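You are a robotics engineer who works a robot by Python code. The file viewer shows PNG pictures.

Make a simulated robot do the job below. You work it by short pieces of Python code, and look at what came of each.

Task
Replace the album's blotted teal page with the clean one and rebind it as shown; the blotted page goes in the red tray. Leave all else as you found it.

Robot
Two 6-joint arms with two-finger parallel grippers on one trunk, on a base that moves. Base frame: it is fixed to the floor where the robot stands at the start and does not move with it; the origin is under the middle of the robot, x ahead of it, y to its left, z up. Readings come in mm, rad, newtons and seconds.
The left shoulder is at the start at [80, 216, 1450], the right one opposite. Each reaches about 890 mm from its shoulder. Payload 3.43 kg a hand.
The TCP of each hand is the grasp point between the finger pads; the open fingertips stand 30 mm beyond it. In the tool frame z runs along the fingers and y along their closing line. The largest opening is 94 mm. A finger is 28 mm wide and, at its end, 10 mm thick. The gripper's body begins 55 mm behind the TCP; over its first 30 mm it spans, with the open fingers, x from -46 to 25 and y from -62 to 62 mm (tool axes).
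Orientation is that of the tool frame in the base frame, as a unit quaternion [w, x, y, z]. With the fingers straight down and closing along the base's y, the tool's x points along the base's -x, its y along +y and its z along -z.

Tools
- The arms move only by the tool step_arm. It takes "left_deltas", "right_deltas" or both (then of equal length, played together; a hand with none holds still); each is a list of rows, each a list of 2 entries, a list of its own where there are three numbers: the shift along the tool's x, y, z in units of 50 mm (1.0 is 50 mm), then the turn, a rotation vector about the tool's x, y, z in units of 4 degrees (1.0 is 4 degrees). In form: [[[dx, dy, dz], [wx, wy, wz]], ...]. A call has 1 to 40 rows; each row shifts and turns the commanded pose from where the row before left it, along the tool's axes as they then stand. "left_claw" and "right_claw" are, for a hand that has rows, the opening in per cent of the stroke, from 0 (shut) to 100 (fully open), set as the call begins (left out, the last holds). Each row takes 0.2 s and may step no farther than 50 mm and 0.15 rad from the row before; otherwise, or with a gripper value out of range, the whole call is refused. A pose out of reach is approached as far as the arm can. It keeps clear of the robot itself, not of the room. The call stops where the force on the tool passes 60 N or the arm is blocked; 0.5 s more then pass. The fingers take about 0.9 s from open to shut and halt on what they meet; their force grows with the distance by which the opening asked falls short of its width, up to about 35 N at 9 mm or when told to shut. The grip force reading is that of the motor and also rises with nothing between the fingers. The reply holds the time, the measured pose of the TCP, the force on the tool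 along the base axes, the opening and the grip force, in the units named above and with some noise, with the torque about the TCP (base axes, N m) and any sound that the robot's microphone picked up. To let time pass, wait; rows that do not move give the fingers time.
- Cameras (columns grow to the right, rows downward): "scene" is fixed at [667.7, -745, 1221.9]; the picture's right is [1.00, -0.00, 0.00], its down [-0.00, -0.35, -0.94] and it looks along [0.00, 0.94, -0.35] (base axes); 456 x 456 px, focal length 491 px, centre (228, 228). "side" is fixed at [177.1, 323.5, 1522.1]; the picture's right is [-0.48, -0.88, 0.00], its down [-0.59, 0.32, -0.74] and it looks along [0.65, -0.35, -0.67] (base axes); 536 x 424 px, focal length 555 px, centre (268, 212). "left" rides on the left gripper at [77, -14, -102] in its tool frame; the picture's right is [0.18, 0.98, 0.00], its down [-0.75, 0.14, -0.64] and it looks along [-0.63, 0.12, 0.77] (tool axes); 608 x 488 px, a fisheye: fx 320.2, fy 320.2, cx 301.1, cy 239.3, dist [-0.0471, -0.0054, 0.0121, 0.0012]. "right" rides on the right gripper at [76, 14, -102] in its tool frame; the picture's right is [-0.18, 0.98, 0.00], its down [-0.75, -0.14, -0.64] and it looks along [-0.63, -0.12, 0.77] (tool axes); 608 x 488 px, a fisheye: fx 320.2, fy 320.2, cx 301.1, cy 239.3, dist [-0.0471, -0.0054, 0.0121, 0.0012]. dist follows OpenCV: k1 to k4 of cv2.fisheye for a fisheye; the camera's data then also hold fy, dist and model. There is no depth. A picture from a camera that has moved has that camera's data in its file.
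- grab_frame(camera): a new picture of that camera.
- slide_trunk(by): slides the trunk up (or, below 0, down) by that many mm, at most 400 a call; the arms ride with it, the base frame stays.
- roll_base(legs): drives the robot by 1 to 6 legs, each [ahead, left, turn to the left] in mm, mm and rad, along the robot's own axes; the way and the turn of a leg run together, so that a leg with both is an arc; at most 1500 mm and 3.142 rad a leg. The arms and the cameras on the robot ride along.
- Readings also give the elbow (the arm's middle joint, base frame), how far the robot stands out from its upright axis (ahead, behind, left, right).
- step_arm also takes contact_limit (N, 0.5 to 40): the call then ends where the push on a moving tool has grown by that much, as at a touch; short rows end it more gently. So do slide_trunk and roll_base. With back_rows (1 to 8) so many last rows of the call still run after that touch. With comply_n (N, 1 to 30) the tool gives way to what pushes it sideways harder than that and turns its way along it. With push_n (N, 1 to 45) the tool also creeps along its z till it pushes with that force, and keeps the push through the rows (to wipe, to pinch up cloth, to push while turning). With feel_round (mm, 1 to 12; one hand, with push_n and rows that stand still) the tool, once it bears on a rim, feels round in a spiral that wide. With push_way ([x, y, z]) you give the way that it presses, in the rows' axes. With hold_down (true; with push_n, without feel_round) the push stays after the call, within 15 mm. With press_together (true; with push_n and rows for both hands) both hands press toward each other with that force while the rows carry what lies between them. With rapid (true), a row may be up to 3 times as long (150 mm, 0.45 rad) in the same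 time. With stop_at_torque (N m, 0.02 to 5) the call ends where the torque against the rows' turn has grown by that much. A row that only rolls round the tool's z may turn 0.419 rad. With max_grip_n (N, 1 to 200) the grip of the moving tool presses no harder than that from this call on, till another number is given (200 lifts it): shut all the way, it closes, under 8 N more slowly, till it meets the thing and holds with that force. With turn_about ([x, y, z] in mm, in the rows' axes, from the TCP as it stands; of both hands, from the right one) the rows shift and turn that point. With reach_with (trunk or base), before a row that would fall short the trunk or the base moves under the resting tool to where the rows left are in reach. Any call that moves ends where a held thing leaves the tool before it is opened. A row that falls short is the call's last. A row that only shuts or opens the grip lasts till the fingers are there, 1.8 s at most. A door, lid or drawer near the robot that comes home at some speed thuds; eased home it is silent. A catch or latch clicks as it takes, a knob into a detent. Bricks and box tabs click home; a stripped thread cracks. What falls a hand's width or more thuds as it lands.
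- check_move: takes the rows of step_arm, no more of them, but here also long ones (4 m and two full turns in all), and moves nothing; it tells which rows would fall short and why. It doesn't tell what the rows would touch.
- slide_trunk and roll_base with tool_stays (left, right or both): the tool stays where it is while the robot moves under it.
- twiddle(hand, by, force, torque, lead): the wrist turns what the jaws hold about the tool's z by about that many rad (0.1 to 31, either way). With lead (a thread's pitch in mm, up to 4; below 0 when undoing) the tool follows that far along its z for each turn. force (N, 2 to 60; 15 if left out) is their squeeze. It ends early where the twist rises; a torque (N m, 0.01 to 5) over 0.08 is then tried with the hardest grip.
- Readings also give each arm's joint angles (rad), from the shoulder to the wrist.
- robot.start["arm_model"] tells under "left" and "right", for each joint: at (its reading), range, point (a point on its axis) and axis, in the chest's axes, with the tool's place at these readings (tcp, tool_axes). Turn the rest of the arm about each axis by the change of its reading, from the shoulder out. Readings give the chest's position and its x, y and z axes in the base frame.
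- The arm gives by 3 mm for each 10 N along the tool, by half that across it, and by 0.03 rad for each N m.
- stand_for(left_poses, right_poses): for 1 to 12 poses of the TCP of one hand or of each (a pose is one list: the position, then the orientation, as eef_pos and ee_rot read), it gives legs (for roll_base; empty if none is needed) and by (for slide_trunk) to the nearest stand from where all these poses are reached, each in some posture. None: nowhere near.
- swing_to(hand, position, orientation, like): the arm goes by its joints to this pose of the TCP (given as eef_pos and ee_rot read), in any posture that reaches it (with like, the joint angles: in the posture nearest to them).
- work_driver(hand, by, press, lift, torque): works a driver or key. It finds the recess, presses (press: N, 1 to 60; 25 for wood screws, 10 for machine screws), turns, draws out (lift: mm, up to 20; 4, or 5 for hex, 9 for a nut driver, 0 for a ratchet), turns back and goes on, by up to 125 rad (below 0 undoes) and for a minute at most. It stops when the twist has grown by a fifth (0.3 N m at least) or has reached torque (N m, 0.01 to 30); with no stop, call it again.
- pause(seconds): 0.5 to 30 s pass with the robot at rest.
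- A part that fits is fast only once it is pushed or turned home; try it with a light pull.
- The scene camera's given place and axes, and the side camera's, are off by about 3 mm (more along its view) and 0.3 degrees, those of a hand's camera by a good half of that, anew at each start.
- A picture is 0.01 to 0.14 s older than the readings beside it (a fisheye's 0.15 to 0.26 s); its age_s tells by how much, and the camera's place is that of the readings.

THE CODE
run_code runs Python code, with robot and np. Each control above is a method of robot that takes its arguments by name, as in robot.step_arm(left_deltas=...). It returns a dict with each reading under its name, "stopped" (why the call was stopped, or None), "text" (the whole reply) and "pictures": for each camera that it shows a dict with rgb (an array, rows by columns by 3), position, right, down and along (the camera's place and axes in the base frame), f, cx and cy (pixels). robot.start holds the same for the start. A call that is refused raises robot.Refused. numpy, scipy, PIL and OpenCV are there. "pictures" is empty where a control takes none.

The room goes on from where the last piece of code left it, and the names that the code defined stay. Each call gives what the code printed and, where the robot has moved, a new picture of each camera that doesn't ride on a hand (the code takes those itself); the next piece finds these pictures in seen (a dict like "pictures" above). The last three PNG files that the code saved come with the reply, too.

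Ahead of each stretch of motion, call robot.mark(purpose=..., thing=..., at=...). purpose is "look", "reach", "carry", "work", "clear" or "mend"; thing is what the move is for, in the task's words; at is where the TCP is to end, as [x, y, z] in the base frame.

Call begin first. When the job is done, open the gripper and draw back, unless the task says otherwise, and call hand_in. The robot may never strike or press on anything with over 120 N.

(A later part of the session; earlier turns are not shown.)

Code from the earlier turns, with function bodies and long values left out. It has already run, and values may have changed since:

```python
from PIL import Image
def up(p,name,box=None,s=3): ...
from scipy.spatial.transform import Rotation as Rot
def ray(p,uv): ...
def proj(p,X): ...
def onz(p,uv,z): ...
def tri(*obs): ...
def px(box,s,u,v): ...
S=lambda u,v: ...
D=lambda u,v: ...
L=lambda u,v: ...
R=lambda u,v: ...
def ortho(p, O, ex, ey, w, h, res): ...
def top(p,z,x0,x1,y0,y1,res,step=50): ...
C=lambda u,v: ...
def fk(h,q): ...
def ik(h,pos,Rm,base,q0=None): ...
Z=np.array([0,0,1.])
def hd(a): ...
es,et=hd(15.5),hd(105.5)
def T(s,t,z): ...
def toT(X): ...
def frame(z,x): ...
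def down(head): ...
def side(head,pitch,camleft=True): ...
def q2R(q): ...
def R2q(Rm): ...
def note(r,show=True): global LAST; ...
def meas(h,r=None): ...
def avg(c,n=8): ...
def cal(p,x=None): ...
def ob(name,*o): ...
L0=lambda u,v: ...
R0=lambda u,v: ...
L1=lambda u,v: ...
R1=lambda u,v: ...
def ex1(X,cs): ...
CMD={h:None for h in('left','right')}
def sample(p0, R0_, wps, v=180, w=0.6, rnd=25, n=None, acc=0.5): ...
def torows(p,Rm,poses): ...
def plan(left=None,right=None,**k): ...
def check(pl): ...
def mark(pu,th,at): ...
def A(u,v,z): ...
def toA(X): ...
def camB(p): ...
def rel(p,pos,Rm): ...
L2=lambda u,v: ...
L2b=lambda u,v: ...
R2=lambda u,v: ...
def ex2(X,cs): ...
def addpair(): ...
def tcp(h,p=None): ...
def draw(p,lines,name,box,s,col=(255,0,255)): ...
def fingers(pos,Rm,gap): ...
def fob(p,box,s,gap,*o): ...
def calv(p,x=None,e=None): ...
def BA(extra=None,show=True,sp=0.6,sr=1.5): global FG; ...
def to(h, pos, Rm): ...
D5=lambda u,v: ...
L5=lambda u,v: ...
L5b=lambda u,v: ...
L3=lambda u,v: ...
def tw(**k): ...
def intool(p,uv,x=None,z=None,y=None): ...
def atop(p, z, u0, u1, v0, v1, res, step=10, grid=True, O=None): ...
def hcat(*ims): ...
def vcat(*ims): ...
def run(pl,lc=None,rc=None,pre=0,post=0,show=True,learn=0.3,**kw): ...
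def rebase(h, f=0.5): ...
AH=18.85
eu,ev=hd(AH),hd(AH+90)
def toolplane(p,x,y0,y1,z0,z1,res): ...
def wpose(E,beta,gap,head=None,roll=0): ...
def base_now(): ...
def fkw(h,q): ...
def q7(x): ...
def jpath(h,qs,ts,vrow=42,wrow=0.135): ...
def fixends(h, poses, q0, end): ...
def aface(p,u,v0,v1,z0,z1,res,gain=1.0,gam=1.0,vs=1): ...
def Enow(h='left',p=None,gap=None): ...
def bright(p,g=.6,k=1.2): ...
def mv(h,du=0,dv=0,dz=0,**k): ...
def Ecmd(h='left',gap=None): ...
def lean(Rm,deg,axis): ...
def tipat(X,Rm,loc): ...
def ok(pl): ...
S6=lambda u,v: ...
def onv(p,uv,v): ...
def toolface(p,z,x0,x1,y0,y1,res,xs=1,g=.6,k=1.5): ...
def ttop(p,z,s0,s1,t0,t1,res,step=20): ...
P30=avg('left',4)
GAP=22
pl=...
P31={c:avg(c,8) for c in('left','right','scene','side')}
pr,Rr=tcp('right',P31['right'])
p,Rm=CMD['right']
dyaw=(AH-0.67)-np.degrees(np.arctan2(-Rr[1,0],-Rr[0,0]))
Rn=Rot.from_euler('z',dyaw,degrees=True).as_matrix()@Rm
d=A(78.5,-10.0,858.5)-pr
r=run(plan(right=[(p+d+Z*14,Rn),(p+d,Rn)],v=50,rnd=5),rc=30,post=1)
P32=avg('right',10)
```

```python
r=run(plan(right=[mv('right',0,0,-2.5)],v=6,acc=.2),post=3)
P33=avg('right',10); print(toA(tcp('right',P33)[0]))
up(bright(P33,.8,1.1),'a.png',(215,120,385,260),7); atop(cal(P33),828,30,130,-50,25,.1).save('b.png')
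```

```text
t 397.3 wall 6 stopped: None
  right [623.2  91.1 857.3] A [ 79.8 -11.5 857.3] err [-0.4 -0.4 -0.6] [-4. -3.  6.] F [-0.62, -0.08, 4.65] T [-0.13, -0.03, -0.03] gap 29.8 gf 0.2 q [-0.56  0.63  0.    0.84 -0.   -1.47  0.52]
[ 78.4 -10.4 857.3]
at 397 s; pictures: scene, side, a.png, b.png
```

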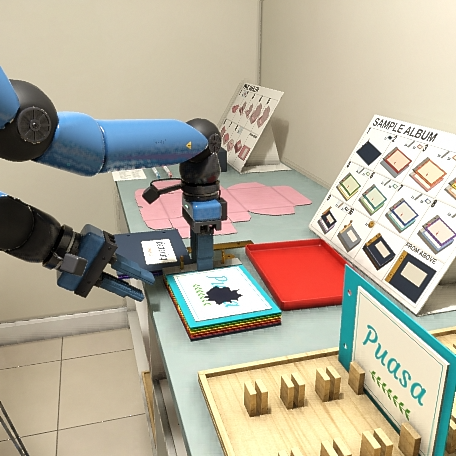

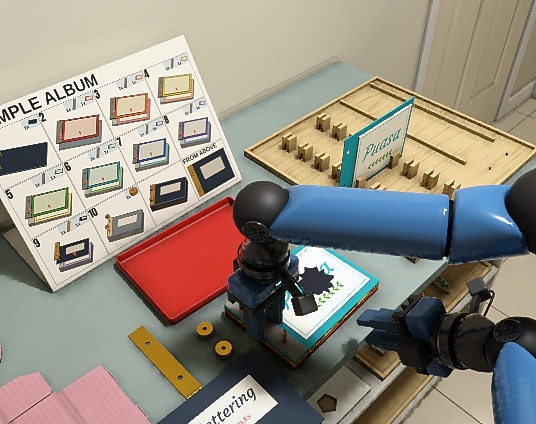

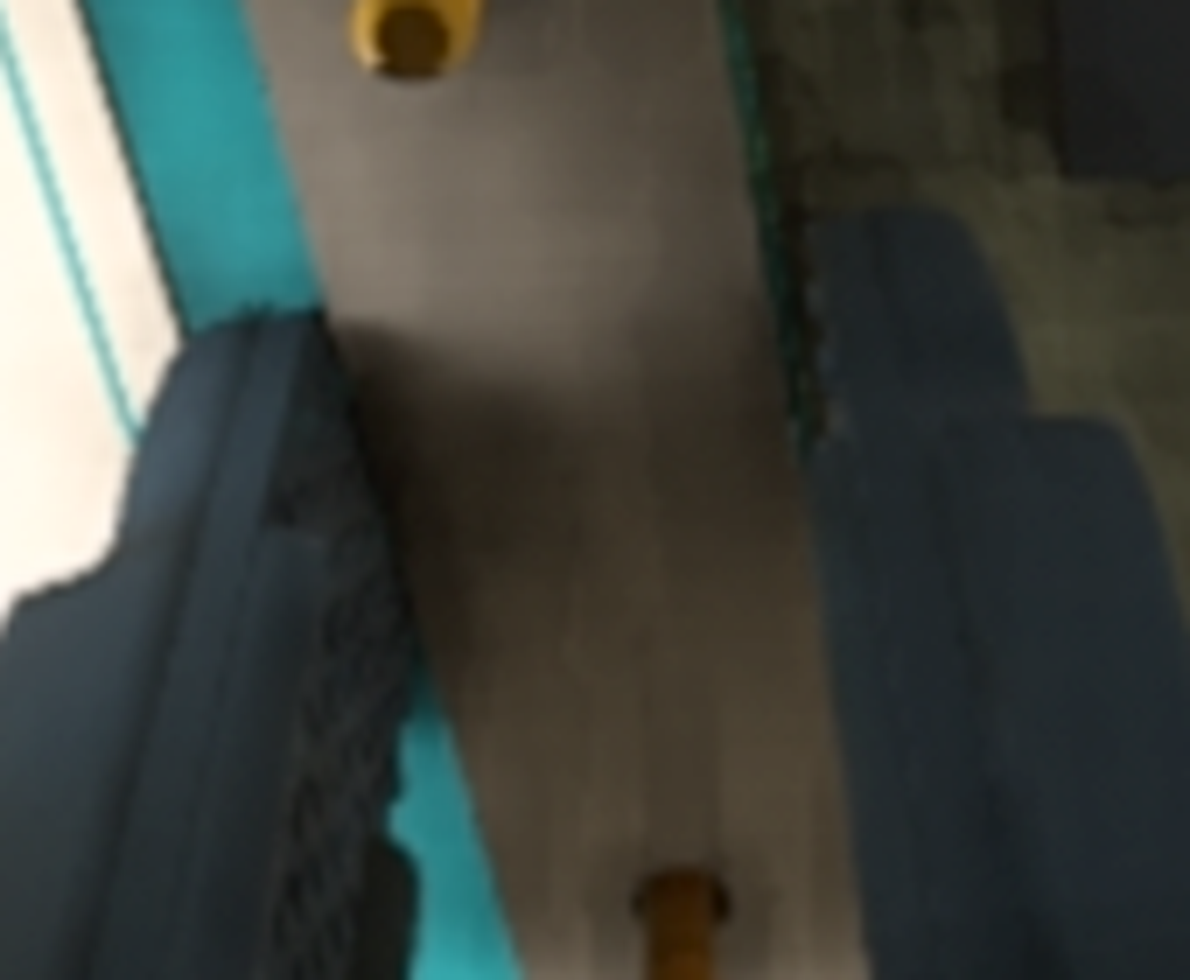

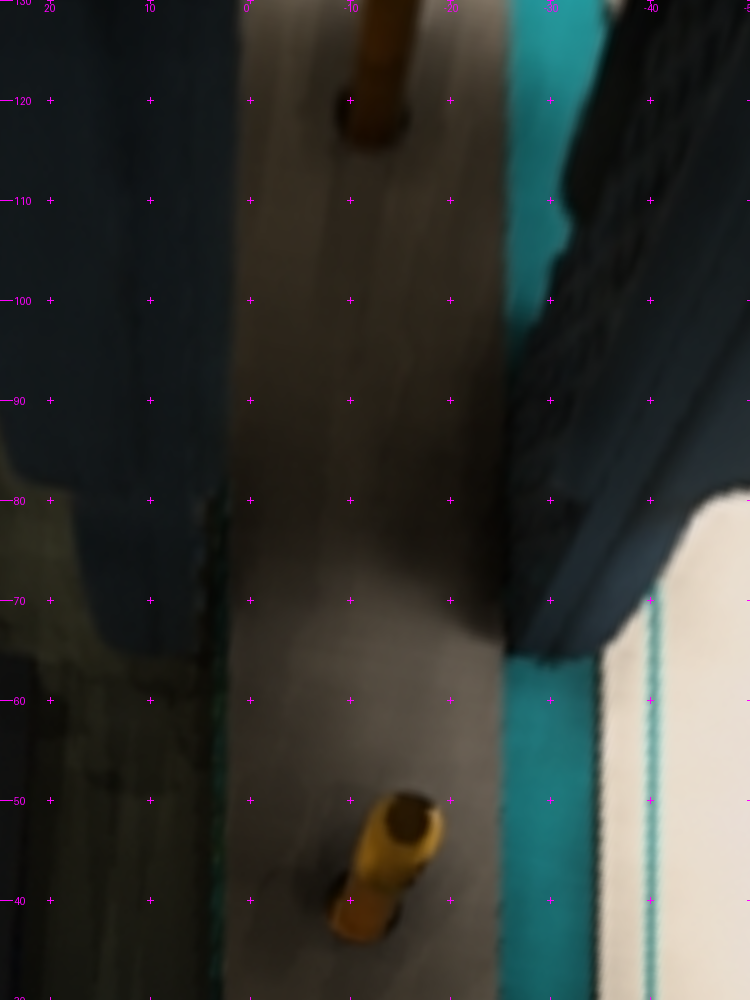

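```python
mark('reach',"spacer on the blotted teal page (its near end)",A(1.7,-11,854.5))
pl=ok(plan(right=[mv('right',0,0,6),mv('right',-77,-0.9,6),mv('right',-77,-0.9,2.5)],v=80,rnd=3,acc=.3))
r=run(pl,rc=35,post=1)
P34=avg('right',10); print(toA(tcp('right',P34)[0]))
up(bright(P34,.8,1.1),'a.png',(215,120,385,290),6); atop(cal(P34),827,-25,75,-55,25,.1).save('b.png')
up(bright(avg('left',6)),'c.png',s=2)
```

```text
t 399.1 wall 3 stopped: None
  right [549.2  66.1 856.9] A [  1.7 -11.3 856.9] err [-1.8  0.3 -3.5] [-4. -3. -6.] F [-0.7, 0.5, 0.2] T [0.01, 0.02, 0.02] gap 35.1 gf 0.1 q [-0.64  0.39  0.    1.25 -0.   -1.64  0.6 ]
[  2.2 -11.3 857.2]
at 399 s; pictures: scene, side, a.png, b.png, c.png
```

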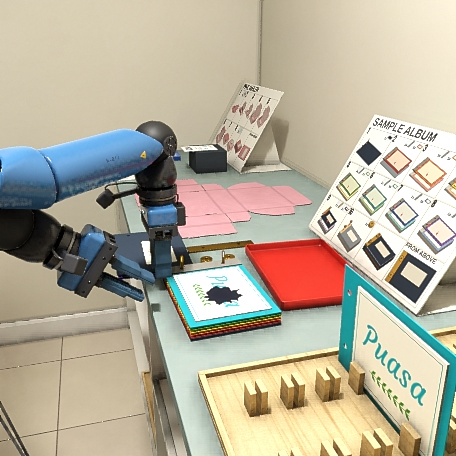

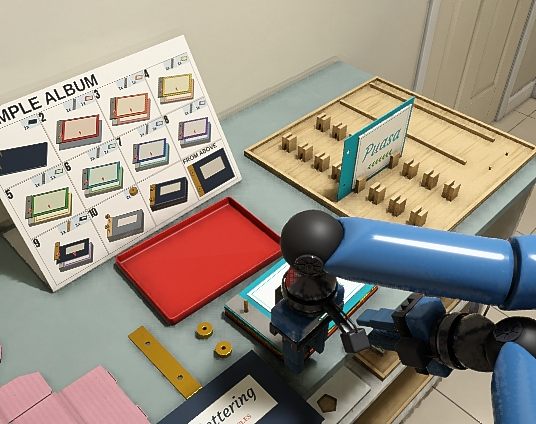

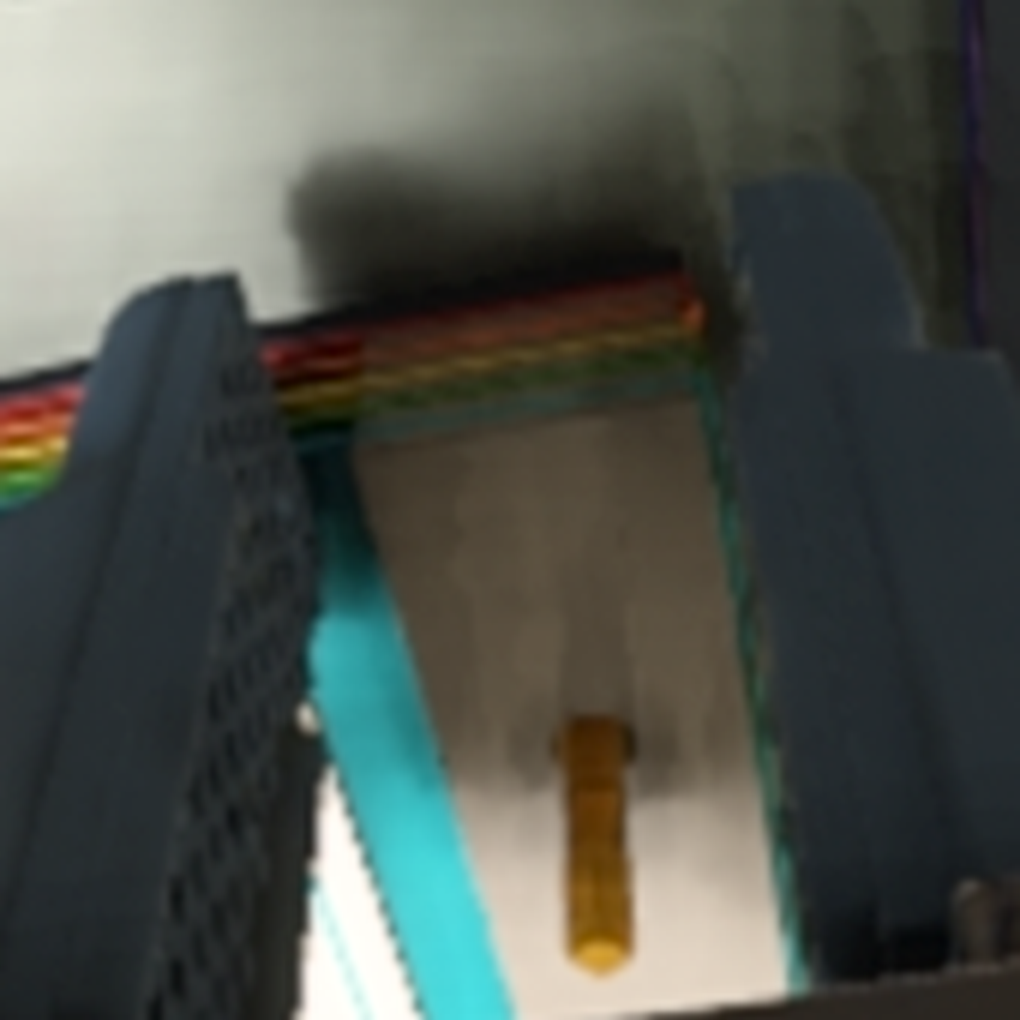

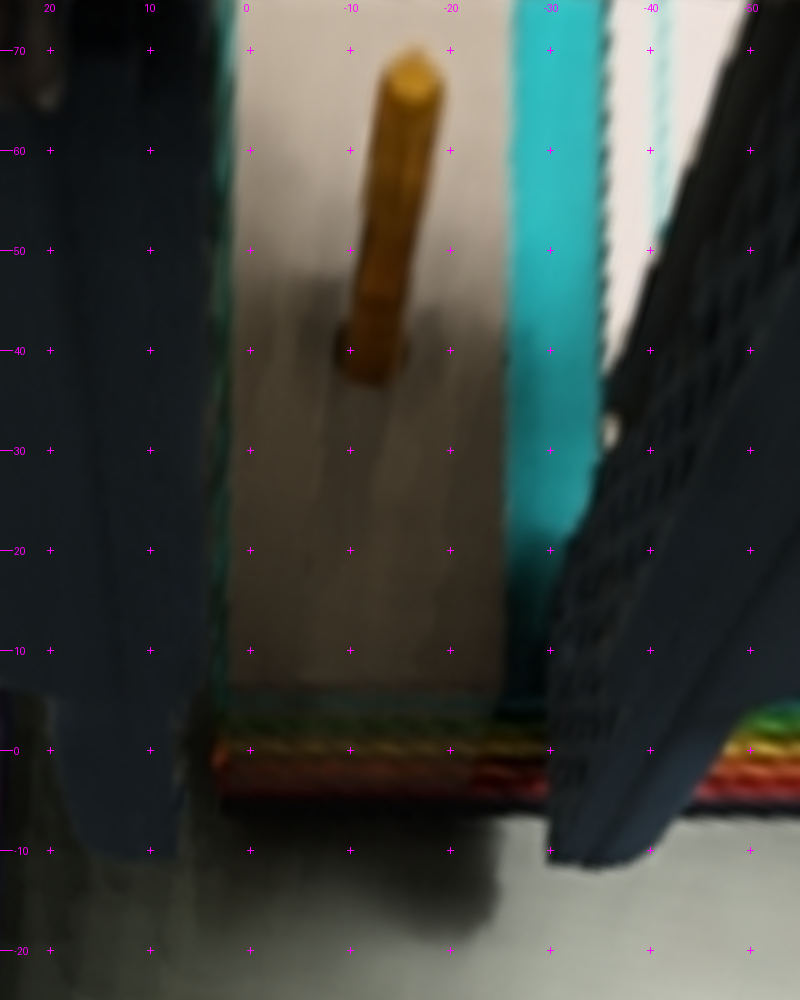

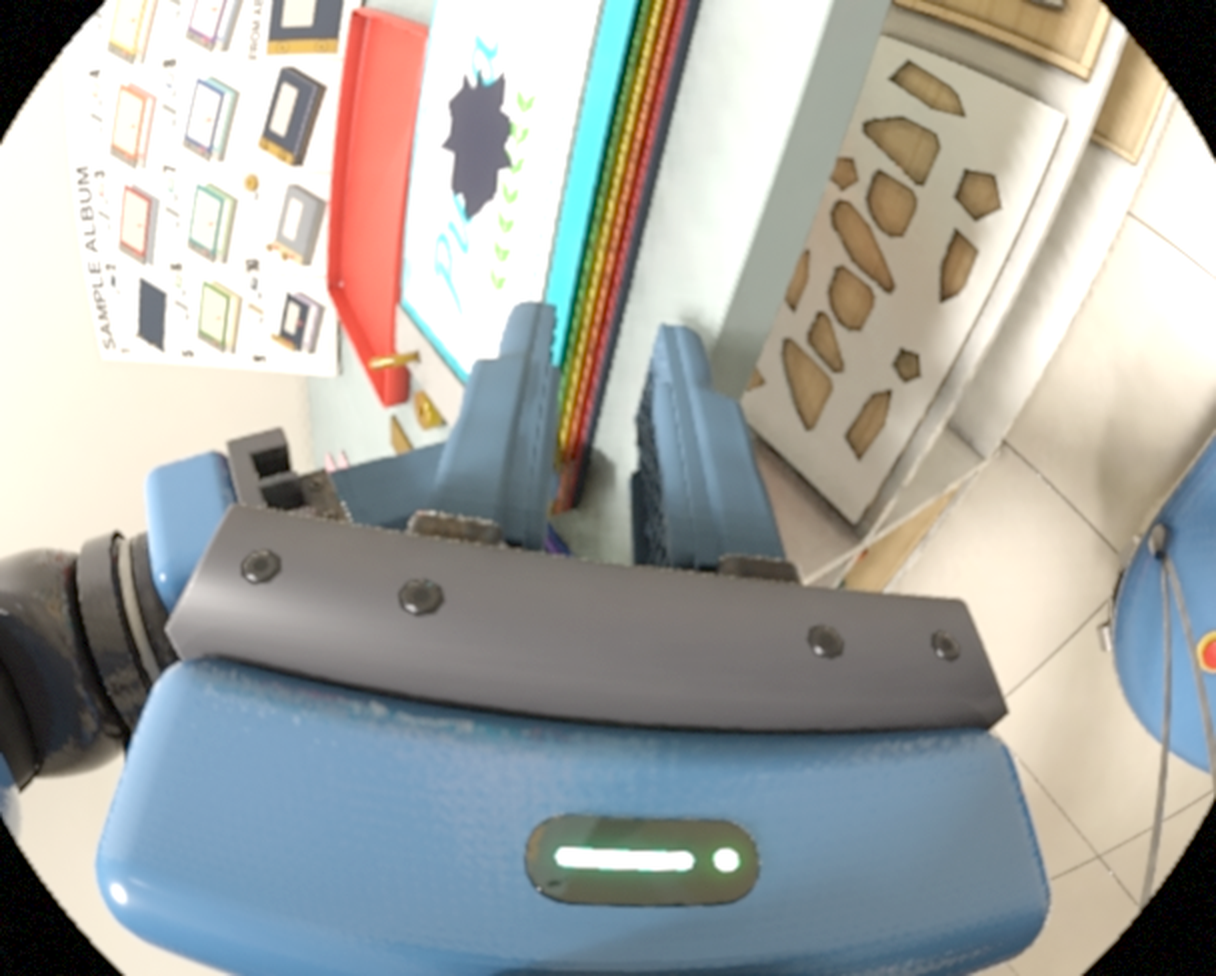

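```python
p,Rm=CMD['right']; Rn=Rot.from_euler('z',0.25,degrees=True).as_matrix()@Rm
r=run(plan(right=[(p-0.3*ev-Z*6,Rn)],v=7,acc=.2),contact_limit=1.6)
print(toA(tcp('right')[0]))
P35=avg('right',6)
up(bright(P35,.8,1.1),'a.png',(215,120,385,290),6)
```

```text
t 400.6 wall 4 stopped: stopped in row 5 (right hand): the force on the tool changed by as much as was asked; the commanded pose now lies on the row's line, as far along as the tool got
  right [550.9  64.2 855.2] A [  2.7 -13.6 855.2] err [-0.2 -1.3  0. ] [-2. -2.  0.] F [0.1, 0.4, 1.1] T [0.0, -0.03, -0.01] gap 35.1 gf 0.1 q [-0.64  0.39  0.    1.24 -0.   -1.63  0.59]
[  1.8 -12.1 856.3]
at 401 s; pictures: scene, side, a.png
```

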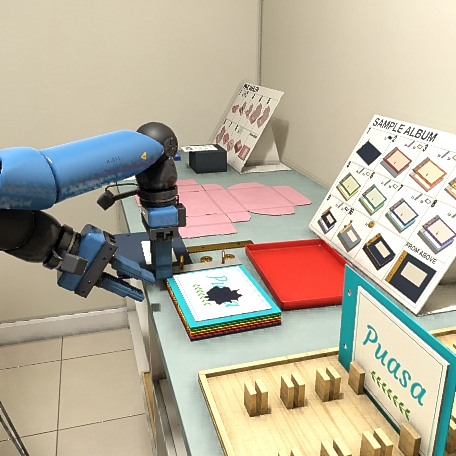

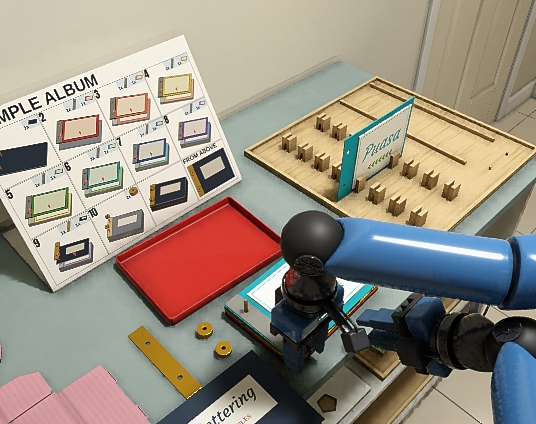

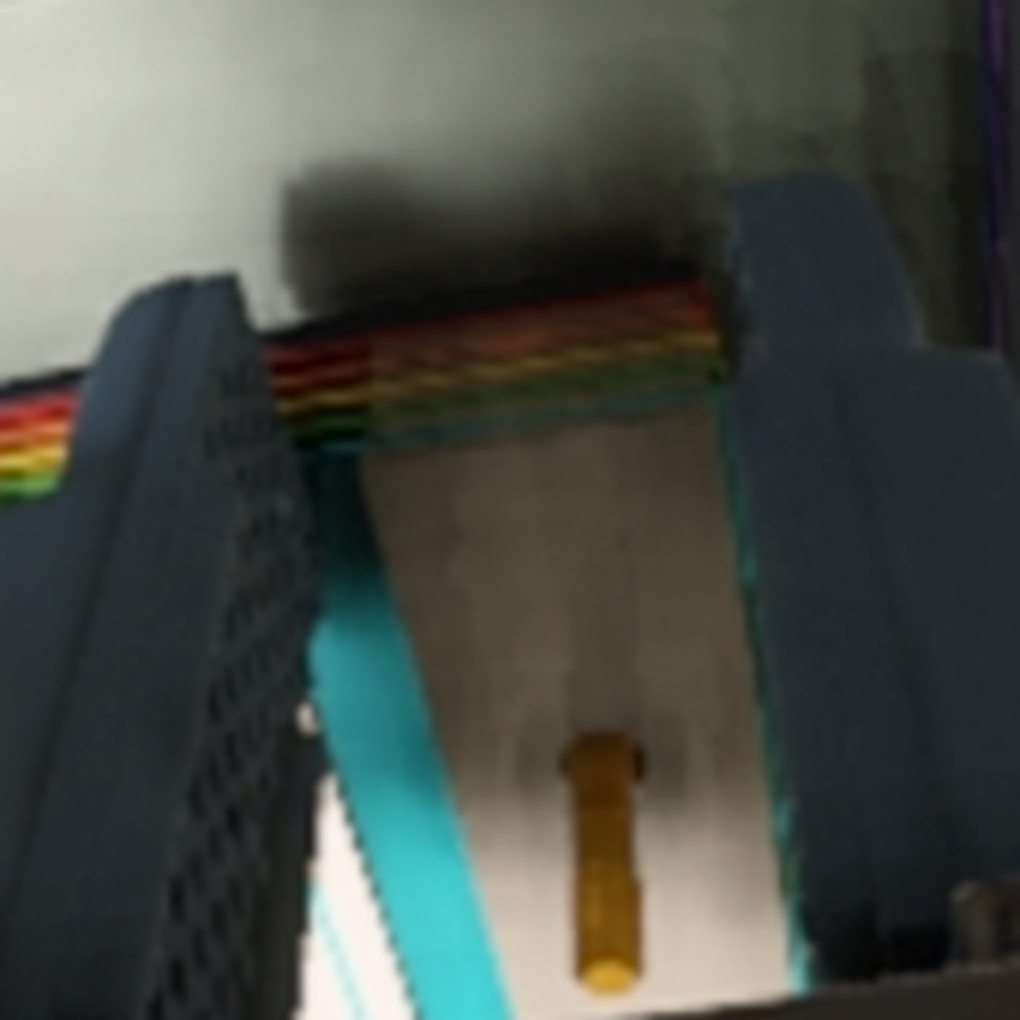

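```python
r=run({'right':[mv('right',0,0.4,0.6)]*2},rc=17,post=3,max_grip_n=28)
P36=avg('right',4)
mark('carry',"spacer from the blotted teal page",A(20,-255,831))
r=run(plan(right=[mv('right',0,0,10)],v=14,acc=.3),post=2)
P37=avg('right',4)
hcat(*[Image.fromarray(bright(p,.8,1.1)).crop((225,130,375,290)).resize((675,720),Image.BICUBIC) for p in(P36,P37)]).save('a.png')
up(avg('scene',4),'b.png',(140,225,300,355),7)
```

```text
t 402.3 wall 8 stopped: None
  right [551.   64.3 855.4] A [  2.8 -13.6 855.4] err [ 0.1 -1.6 -0.4] [-4. -3.  2.] F [-0.28, 0.15, 0.74] T [-0.02, -0.03, -0.01] gap 26.8 gf 26.0 q [-0.64  0.39  0.    1.24 -0.   -1.63  0.59]
t 404.0 wall 4 stopped: None
  right [550.9  66.9 865.2] A [  3.6 -11.1 865.2] err [-0.   1.  -0.6] [-4. -3.  0.] F [0.09, -0.61, -0.14] T [-0.02, -0.07, -0.06] gap 26.8 gf 26.2 q [-0.64  0.39  0.    1.28 -0.   -1.66  0.59]
at 404 s; pictures: scene, side, a.png, b.png
```

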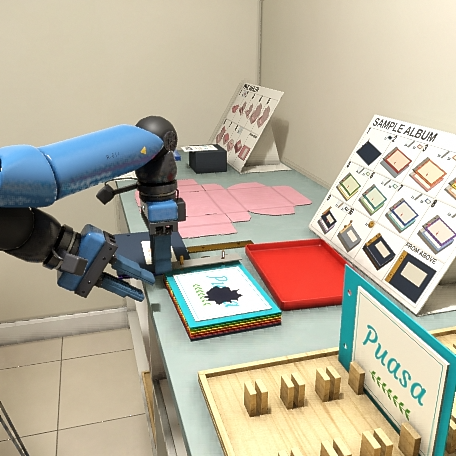

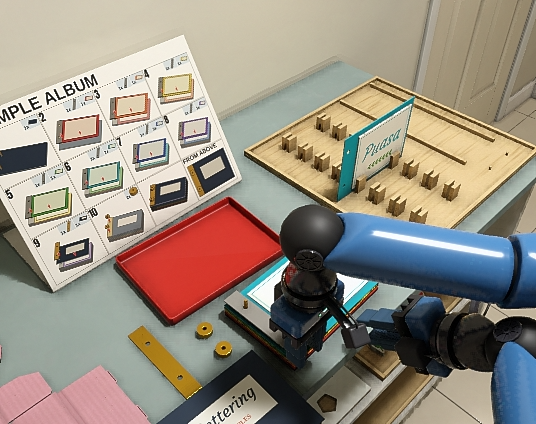

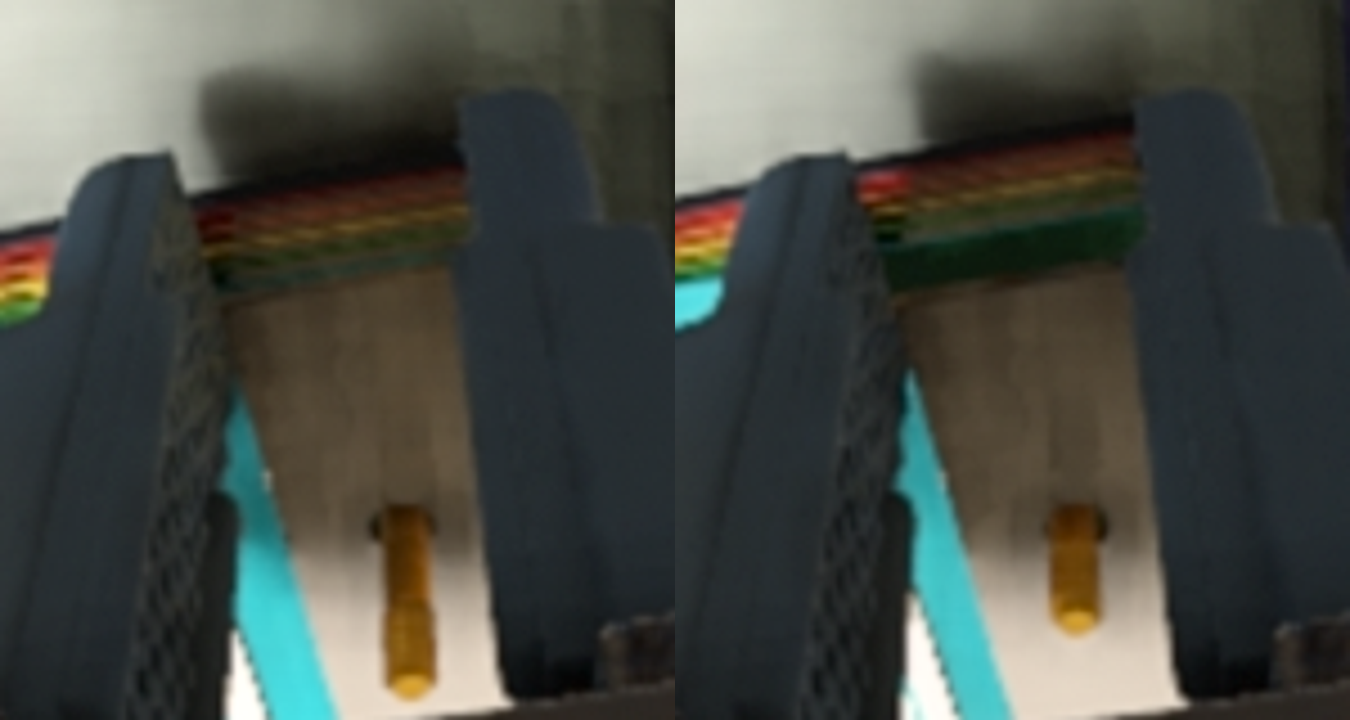

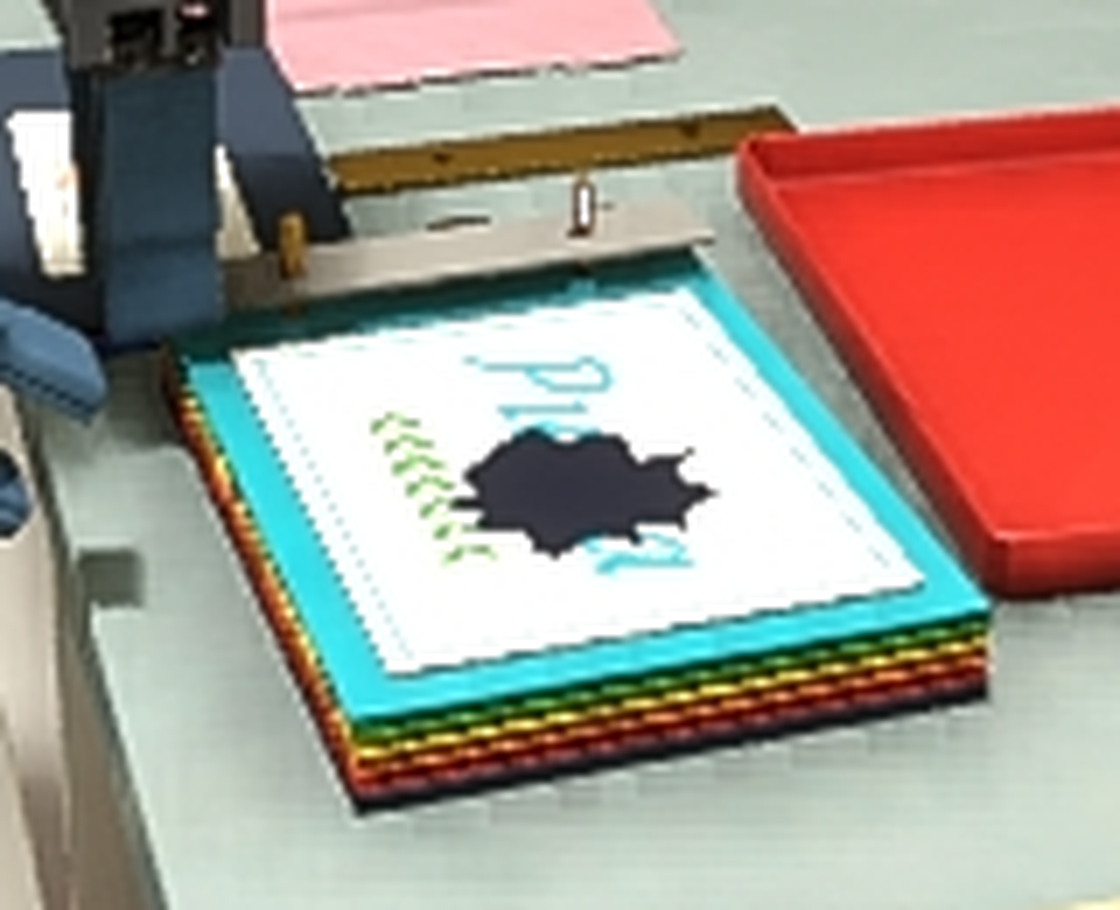

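```python
p,Rm=CMD['right']
r=run(plan(right=[mv('right',0,0,26)],v=24,acc=.3),show=False)
p,Rm=CMD['right']; Rn=Rot.from_euler('z',-1.5,degrees=True).as_matrix()@Rm
pl=ok(plan(right=[(p+Z*18+25*eu-25*ev,Rm),(A(30,-200,912),Rn),(A(22,-253,880),Rn),(A(22,-253,838),Rn)],v=120,acc=.6,rnd=25))
r=run(pl)
P38=avg('right',4); up(P38,'a.png',s=2); up(avg('scene',4),'b.png',(140,245,330,385),6)
```

```text
t 406.0 wall 3 stopped: stopped in row 7 (right hand): the held thing left the tool; the commanded pose is now the measured one
t 409.6 wall 4 stopped: None
  right [ 646.3 -155.3  841. ] A [  22.1 -252.2  841. ] err [-0.2  0.8  3. ] [-6. -1.  2.] F [0.1, 0.4, 1.2] T [0.02, 0.0, -0.02] gap 16.8 gf 0.2 q [-0.13  0.21  0.    1.46 -0.   -1.66  0.1 ]
at 410 s; pictures: scene, side, a.png, b.png
```

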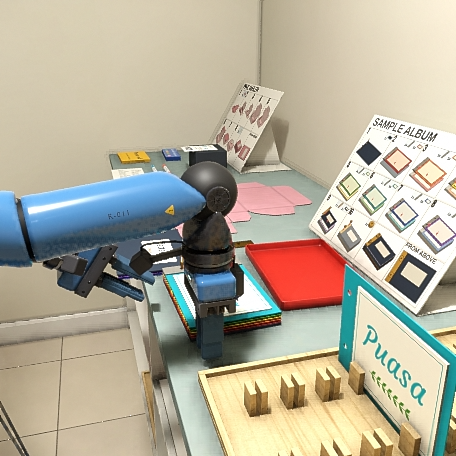

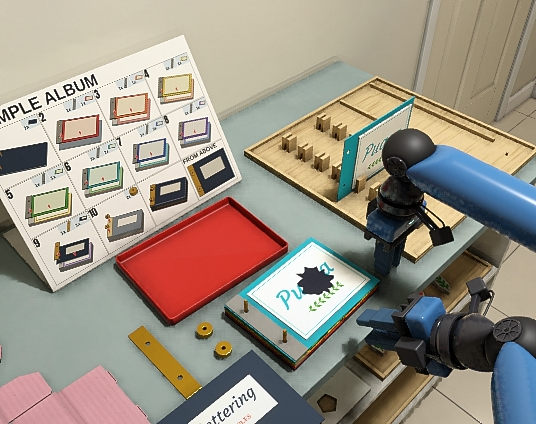

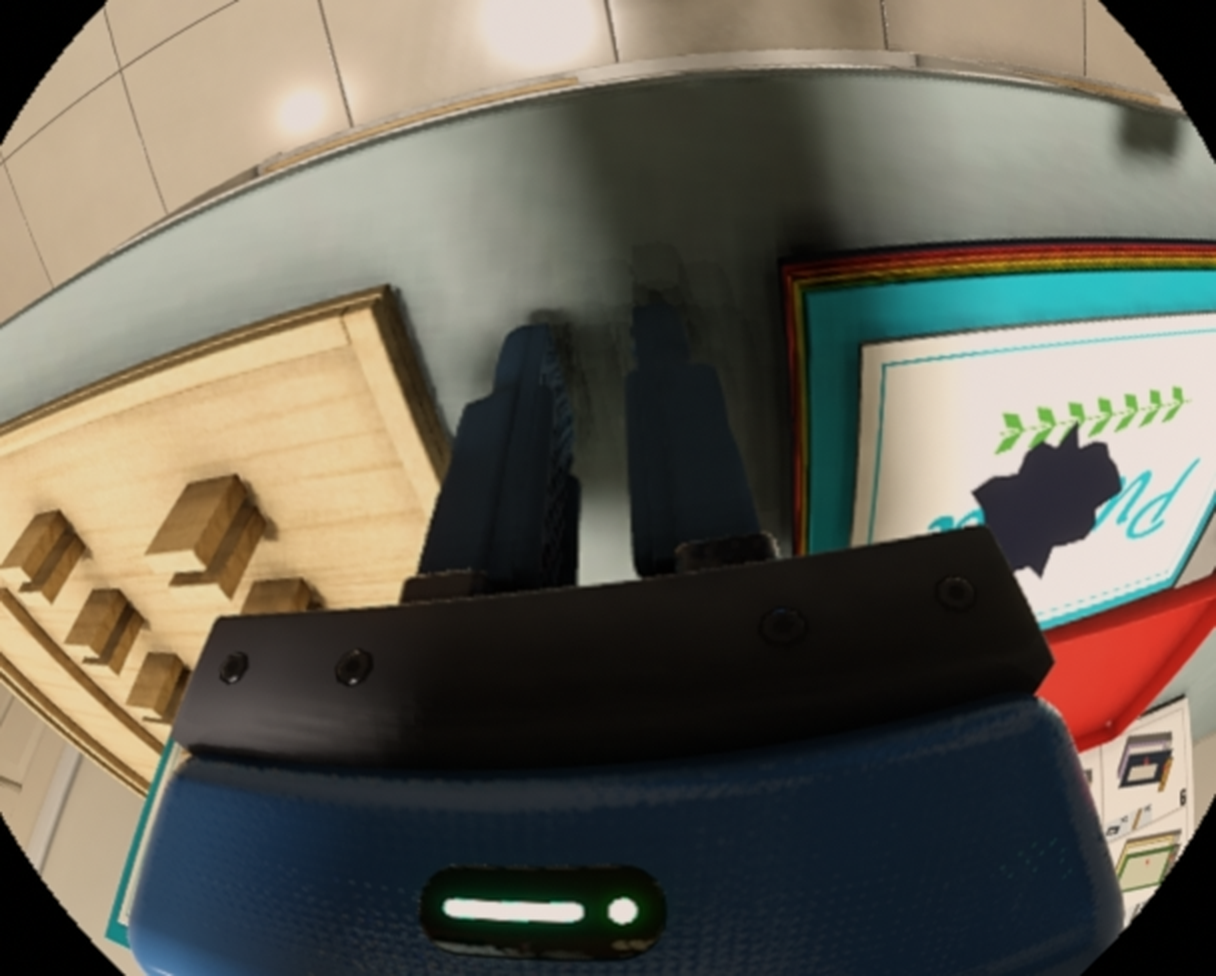

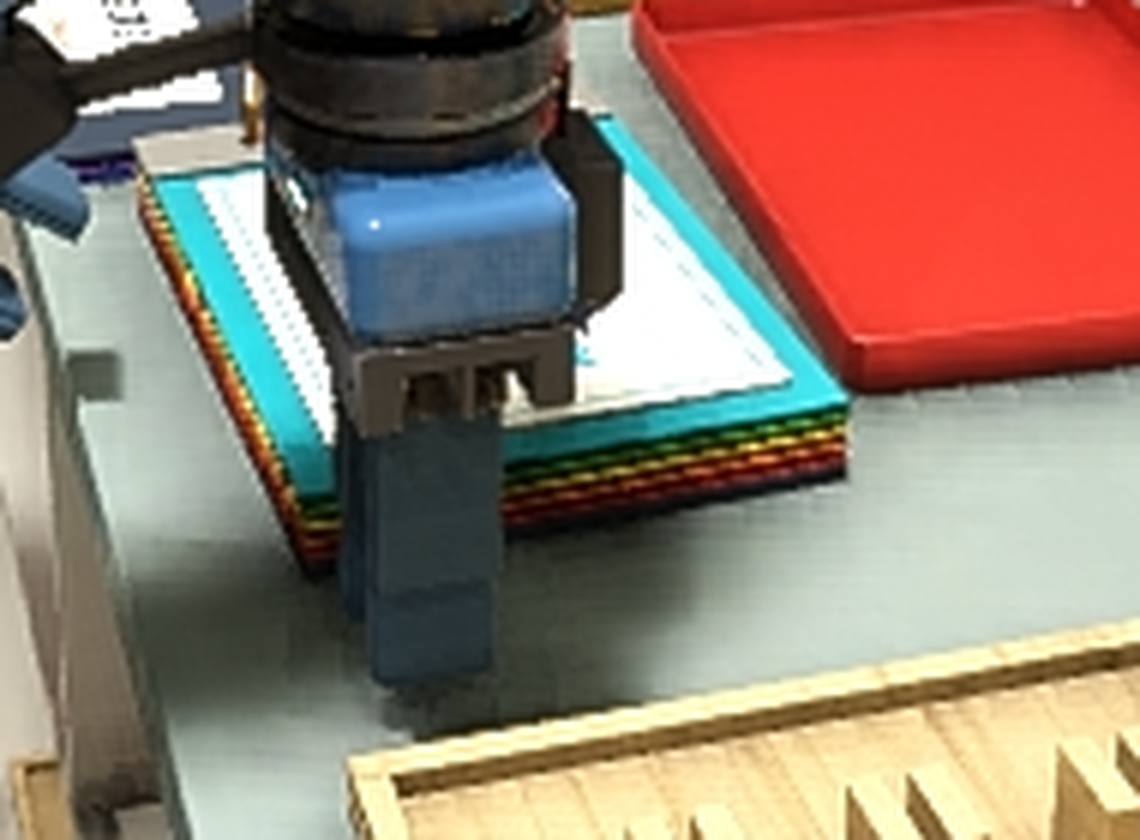

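```python
rebase('right',0.9)
def tipc(u,v,z,roll=0,yaw=-0.55,lean_=0): 
    Rm=lean(lean(down(AH+yaw),roll,eu),lean_,ev); return tipat(A(u,v,z),Rm,[0,0,30])
print((tipc(0,0,0,1)[1]@[0,-25,0])[2])   # inner finger's height at +1 degree
mark('mend',"spacer on the blotted teal page (make room for the finger)",A(79,-22.5,858))
pl=ok(plan(right=[(A(30,-240,900),down(AH-1.5)),tipc(79,-60,880),tipc(79,-22.5,865,1),tipc(79,-22.5,832,1)],v=150,acc=.5,rnd=25))
r=run(pl,rc=31)
P39=avg('right',6); print(toA(tcp('right',P39)[0]))
atop(cal(P39),827.3,0,140,-60,25,.13).save('b.png')
```

```text
-0.43629005880053895
t 412.8 wall 4 stopped: None
  right [623.9  80.7 861.3] A [ 77.1 -21.6 861.3] err [-2.2  0.8 -0.7] [ 4. -4. -2.] F [0.8, -0.9, -0.6] T [0.0, 0.02, -0.02] gap 31.2 gf 0.1 q [-0.55  0.58  0.    0.94  0.01 -1.51  0.5 ]
[ 76.1 -21.5 859.8]
at 413 s; pictures: scene, side, b.png
```

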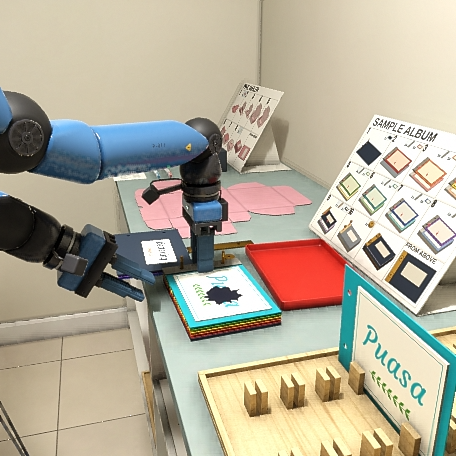

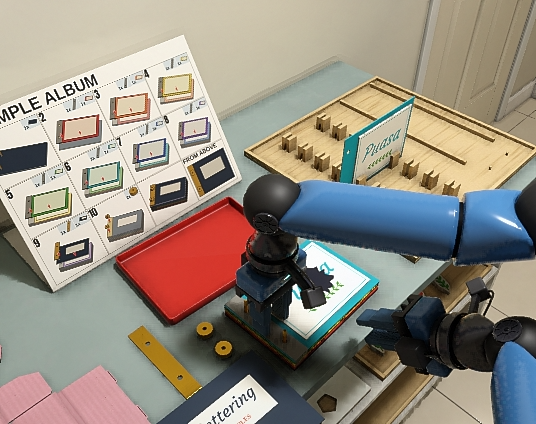

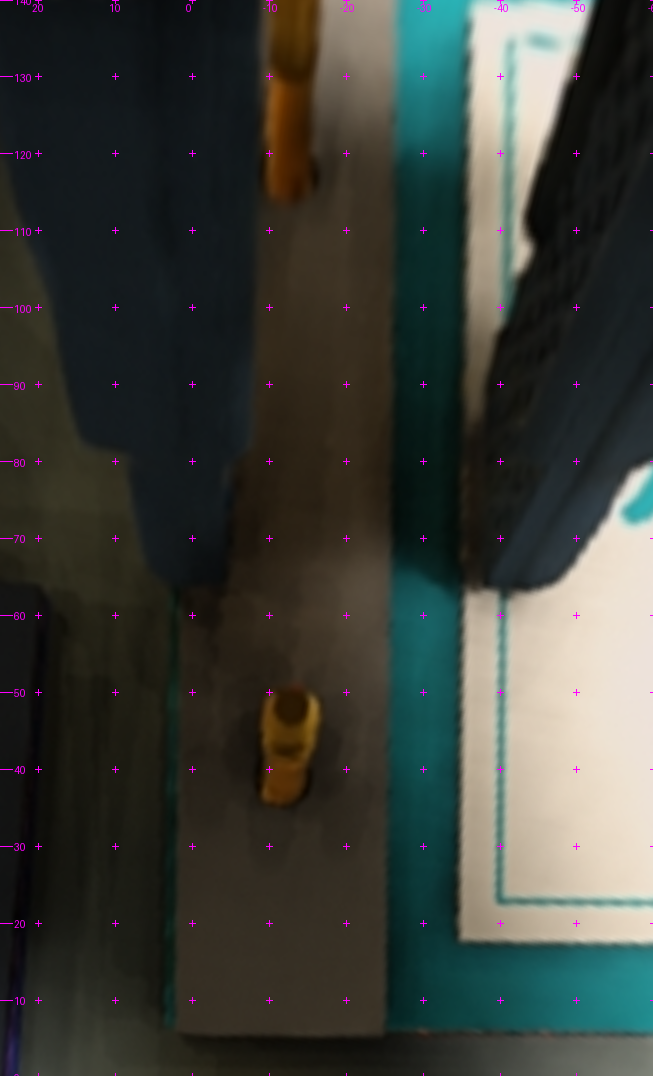

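```python
r=run(plan(right=[mv('right',0,0,-7)],v=10,acc=.2),contact_limit=1.8)
def tipnow(h='right'): return toA(CMD[h][0]+CMD[h][1]@[0,0,30])
u,v,z=tipnow(); print(u,v,z)
r=run(plan(right=[tipc(u,v,z-1.6,1),tipc(u,v-4.5,z-1.6,1)],v=9,acc=.2,rnd=.3),post=2)
P40=avg('right',6)
r=run(plan(right=[tipc(u,v-4.3,z-1.4,-1.2),tipc(u,v+0.5,z-1.4,-1.2)],v=9,w=.1,acc=.2,rnd=.3),post=2)
P41=avg('right',6)
hcat(atop(cal(P40),827.3,0,140,-60,25,.13),atop(cal(P41),827.3,0,140,-60,25,.13)).save('b.png')
```

```text
t 414.1 wall 4 stopped: stopped in row 4 (right hand): the force on the tool changed by as much as was asked; the commanded pose now lies on the row's line, as far along as the tool got
  right [626.1  80.  859.1] A [ 79.  -23.  859.1] err [-0.   0.1 -0. ] [ 2. -5. -2.] F [-0.2, -0.4, 0.3] T [-0.03, 0.0, 0.03] gap 31.2 gf 0.0 q [-0.55  0.59  0.    0.92  0.01 -1.49  0.5 ]
79.0 -22.5 829.1
t 415.5 wall 6 stopped: None
  right [626.6  77.8 858.6] A [ 78.7 -25.2 858.6] err [-1.   2.1  1.1] [ 4. -6. -2.] F [-0.81, 3.25, 4.5] T [0.01, 0.06, -0.02] gap 30.7 gf 0.0 q [-0.54  0.58  0.    0.93  0.01 -1.5   0.49]
t 417.2 wall 7 stopped: None
  right [624.8  80.1 856.8] A [ 77.8 -22.4 856.8] err [-0.8 -1.4 -0.9] [ 3. -0. -4.] F [1.27, -3.62, 4.84] T [-0.03, 0.0, -0.02] gap 30.7 gf 0.0 q [-0.55  0.61  0.    0.88 -0.02 -1.5   0.51]
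at 417 s; pictures: scene, side, b.png
```

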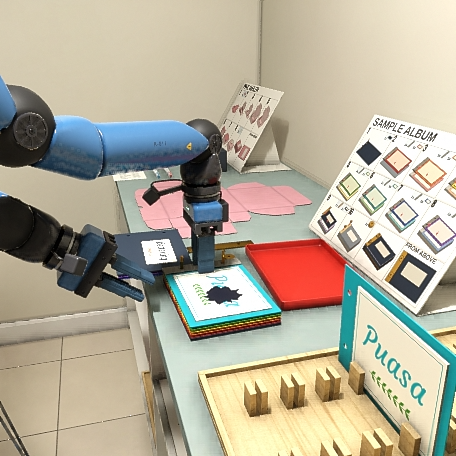

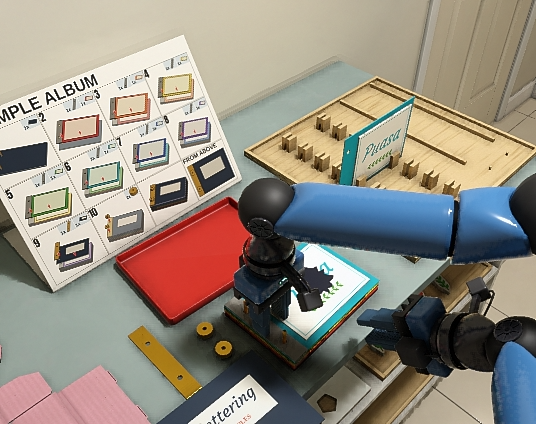

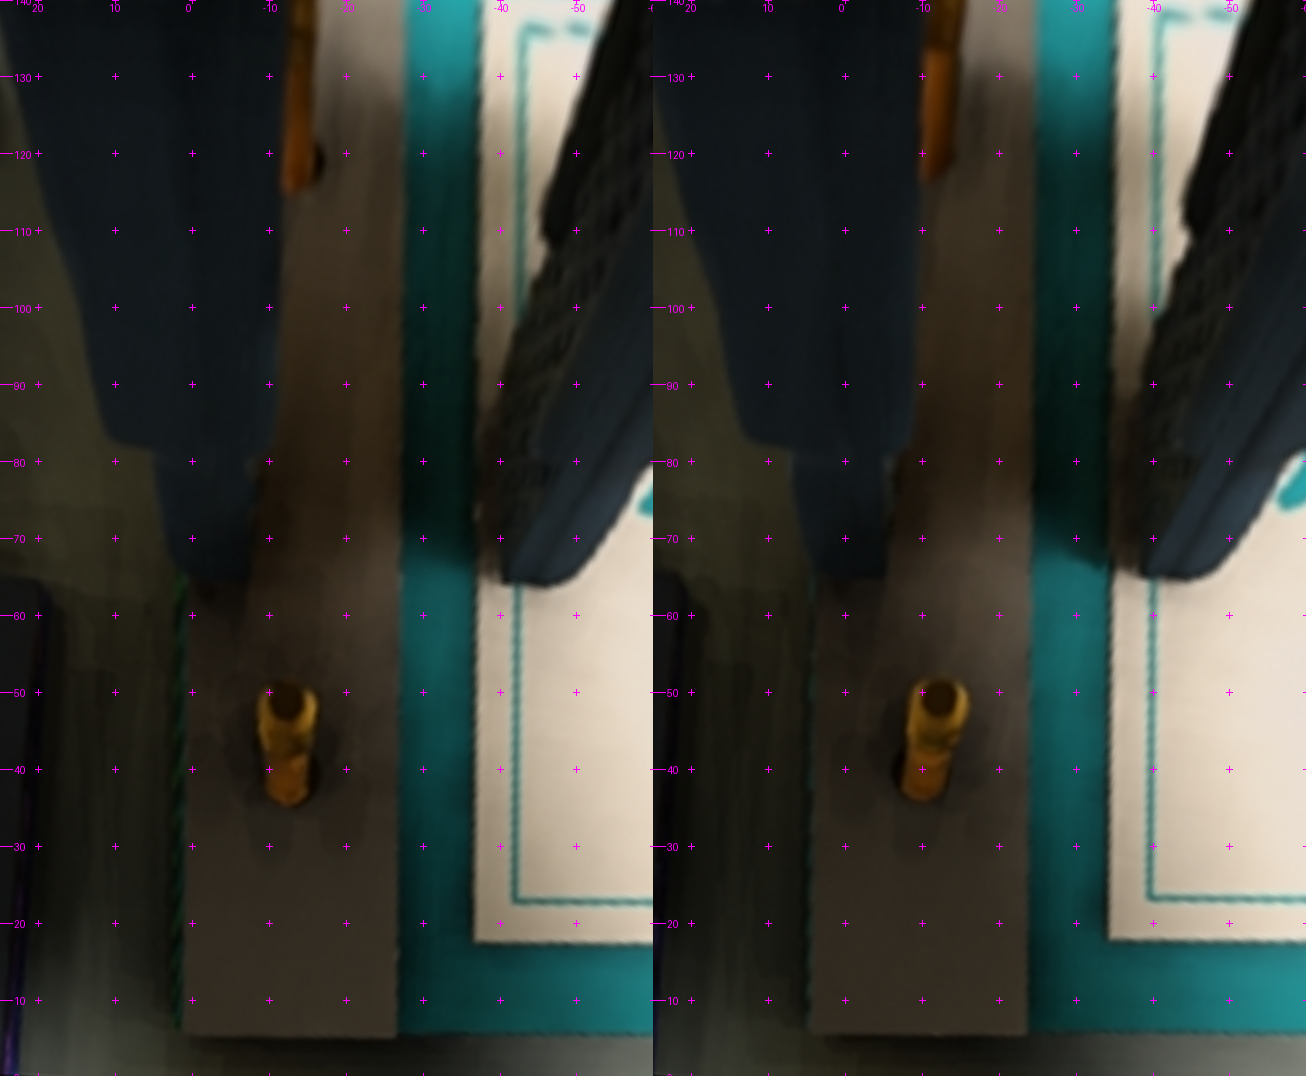

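```python
G=32.0
def ipad(u,v,z,roll,gap=None,yaw=-0.55):
    Rm=lean(down(AH+yaw),roll,eu); return tipat(A(u,v,z),Rm,[0,-(gap or G)/2,30])
print(toA(tcp('right',P41)[0]),toA(CMD['right'][0]))
vs=-24.0+(toA(CMD['right'][0])[1]-toA(tcp('right',P41)[0])[1]); print('spacer edge in command terms',vs)
p,Rm=CMD['right']
pl=ok(plan(right=[(p+Z*5,Rm),ipad(79,vs-2.5,836,-5),ipad(79,vs-2.3,830.5,-7)],v=35,w=.25,acc=.3,rnd=2))
r=run(pl,rc=G,post=1)
P42=avg('right',6); print(toA(tcp('right',P42)[0]))
atop(cal(P42),827.3,30,130,-50,25,.1).save('b.png'); up(bright(P42,.7,1.2),'a.png',(215,120,385,260),7)
```

```text
[ 77.3 -21.  859.6] [ 79.  -21.4 857.7]
spacer edge in command terms -24.4
t 418.5 wall 3 stopped: None
  right [619.6  95.4 857.5] A [ 77.8  -6.3 857.5] err [-1.6  0.4 -0.8] [ 3. -5.  3.] F [-0.9, 0.2, 0.3] T [-0.01, -0.01, -0.01] gap 31.5 gf 0.1 q [-0.61  0.7   0.    0.72 -0.11 -1.48  0.58]
[ 78.7  -4.8 856.7]
at 419 s; pictures: scene, side, b.png, a.png
```

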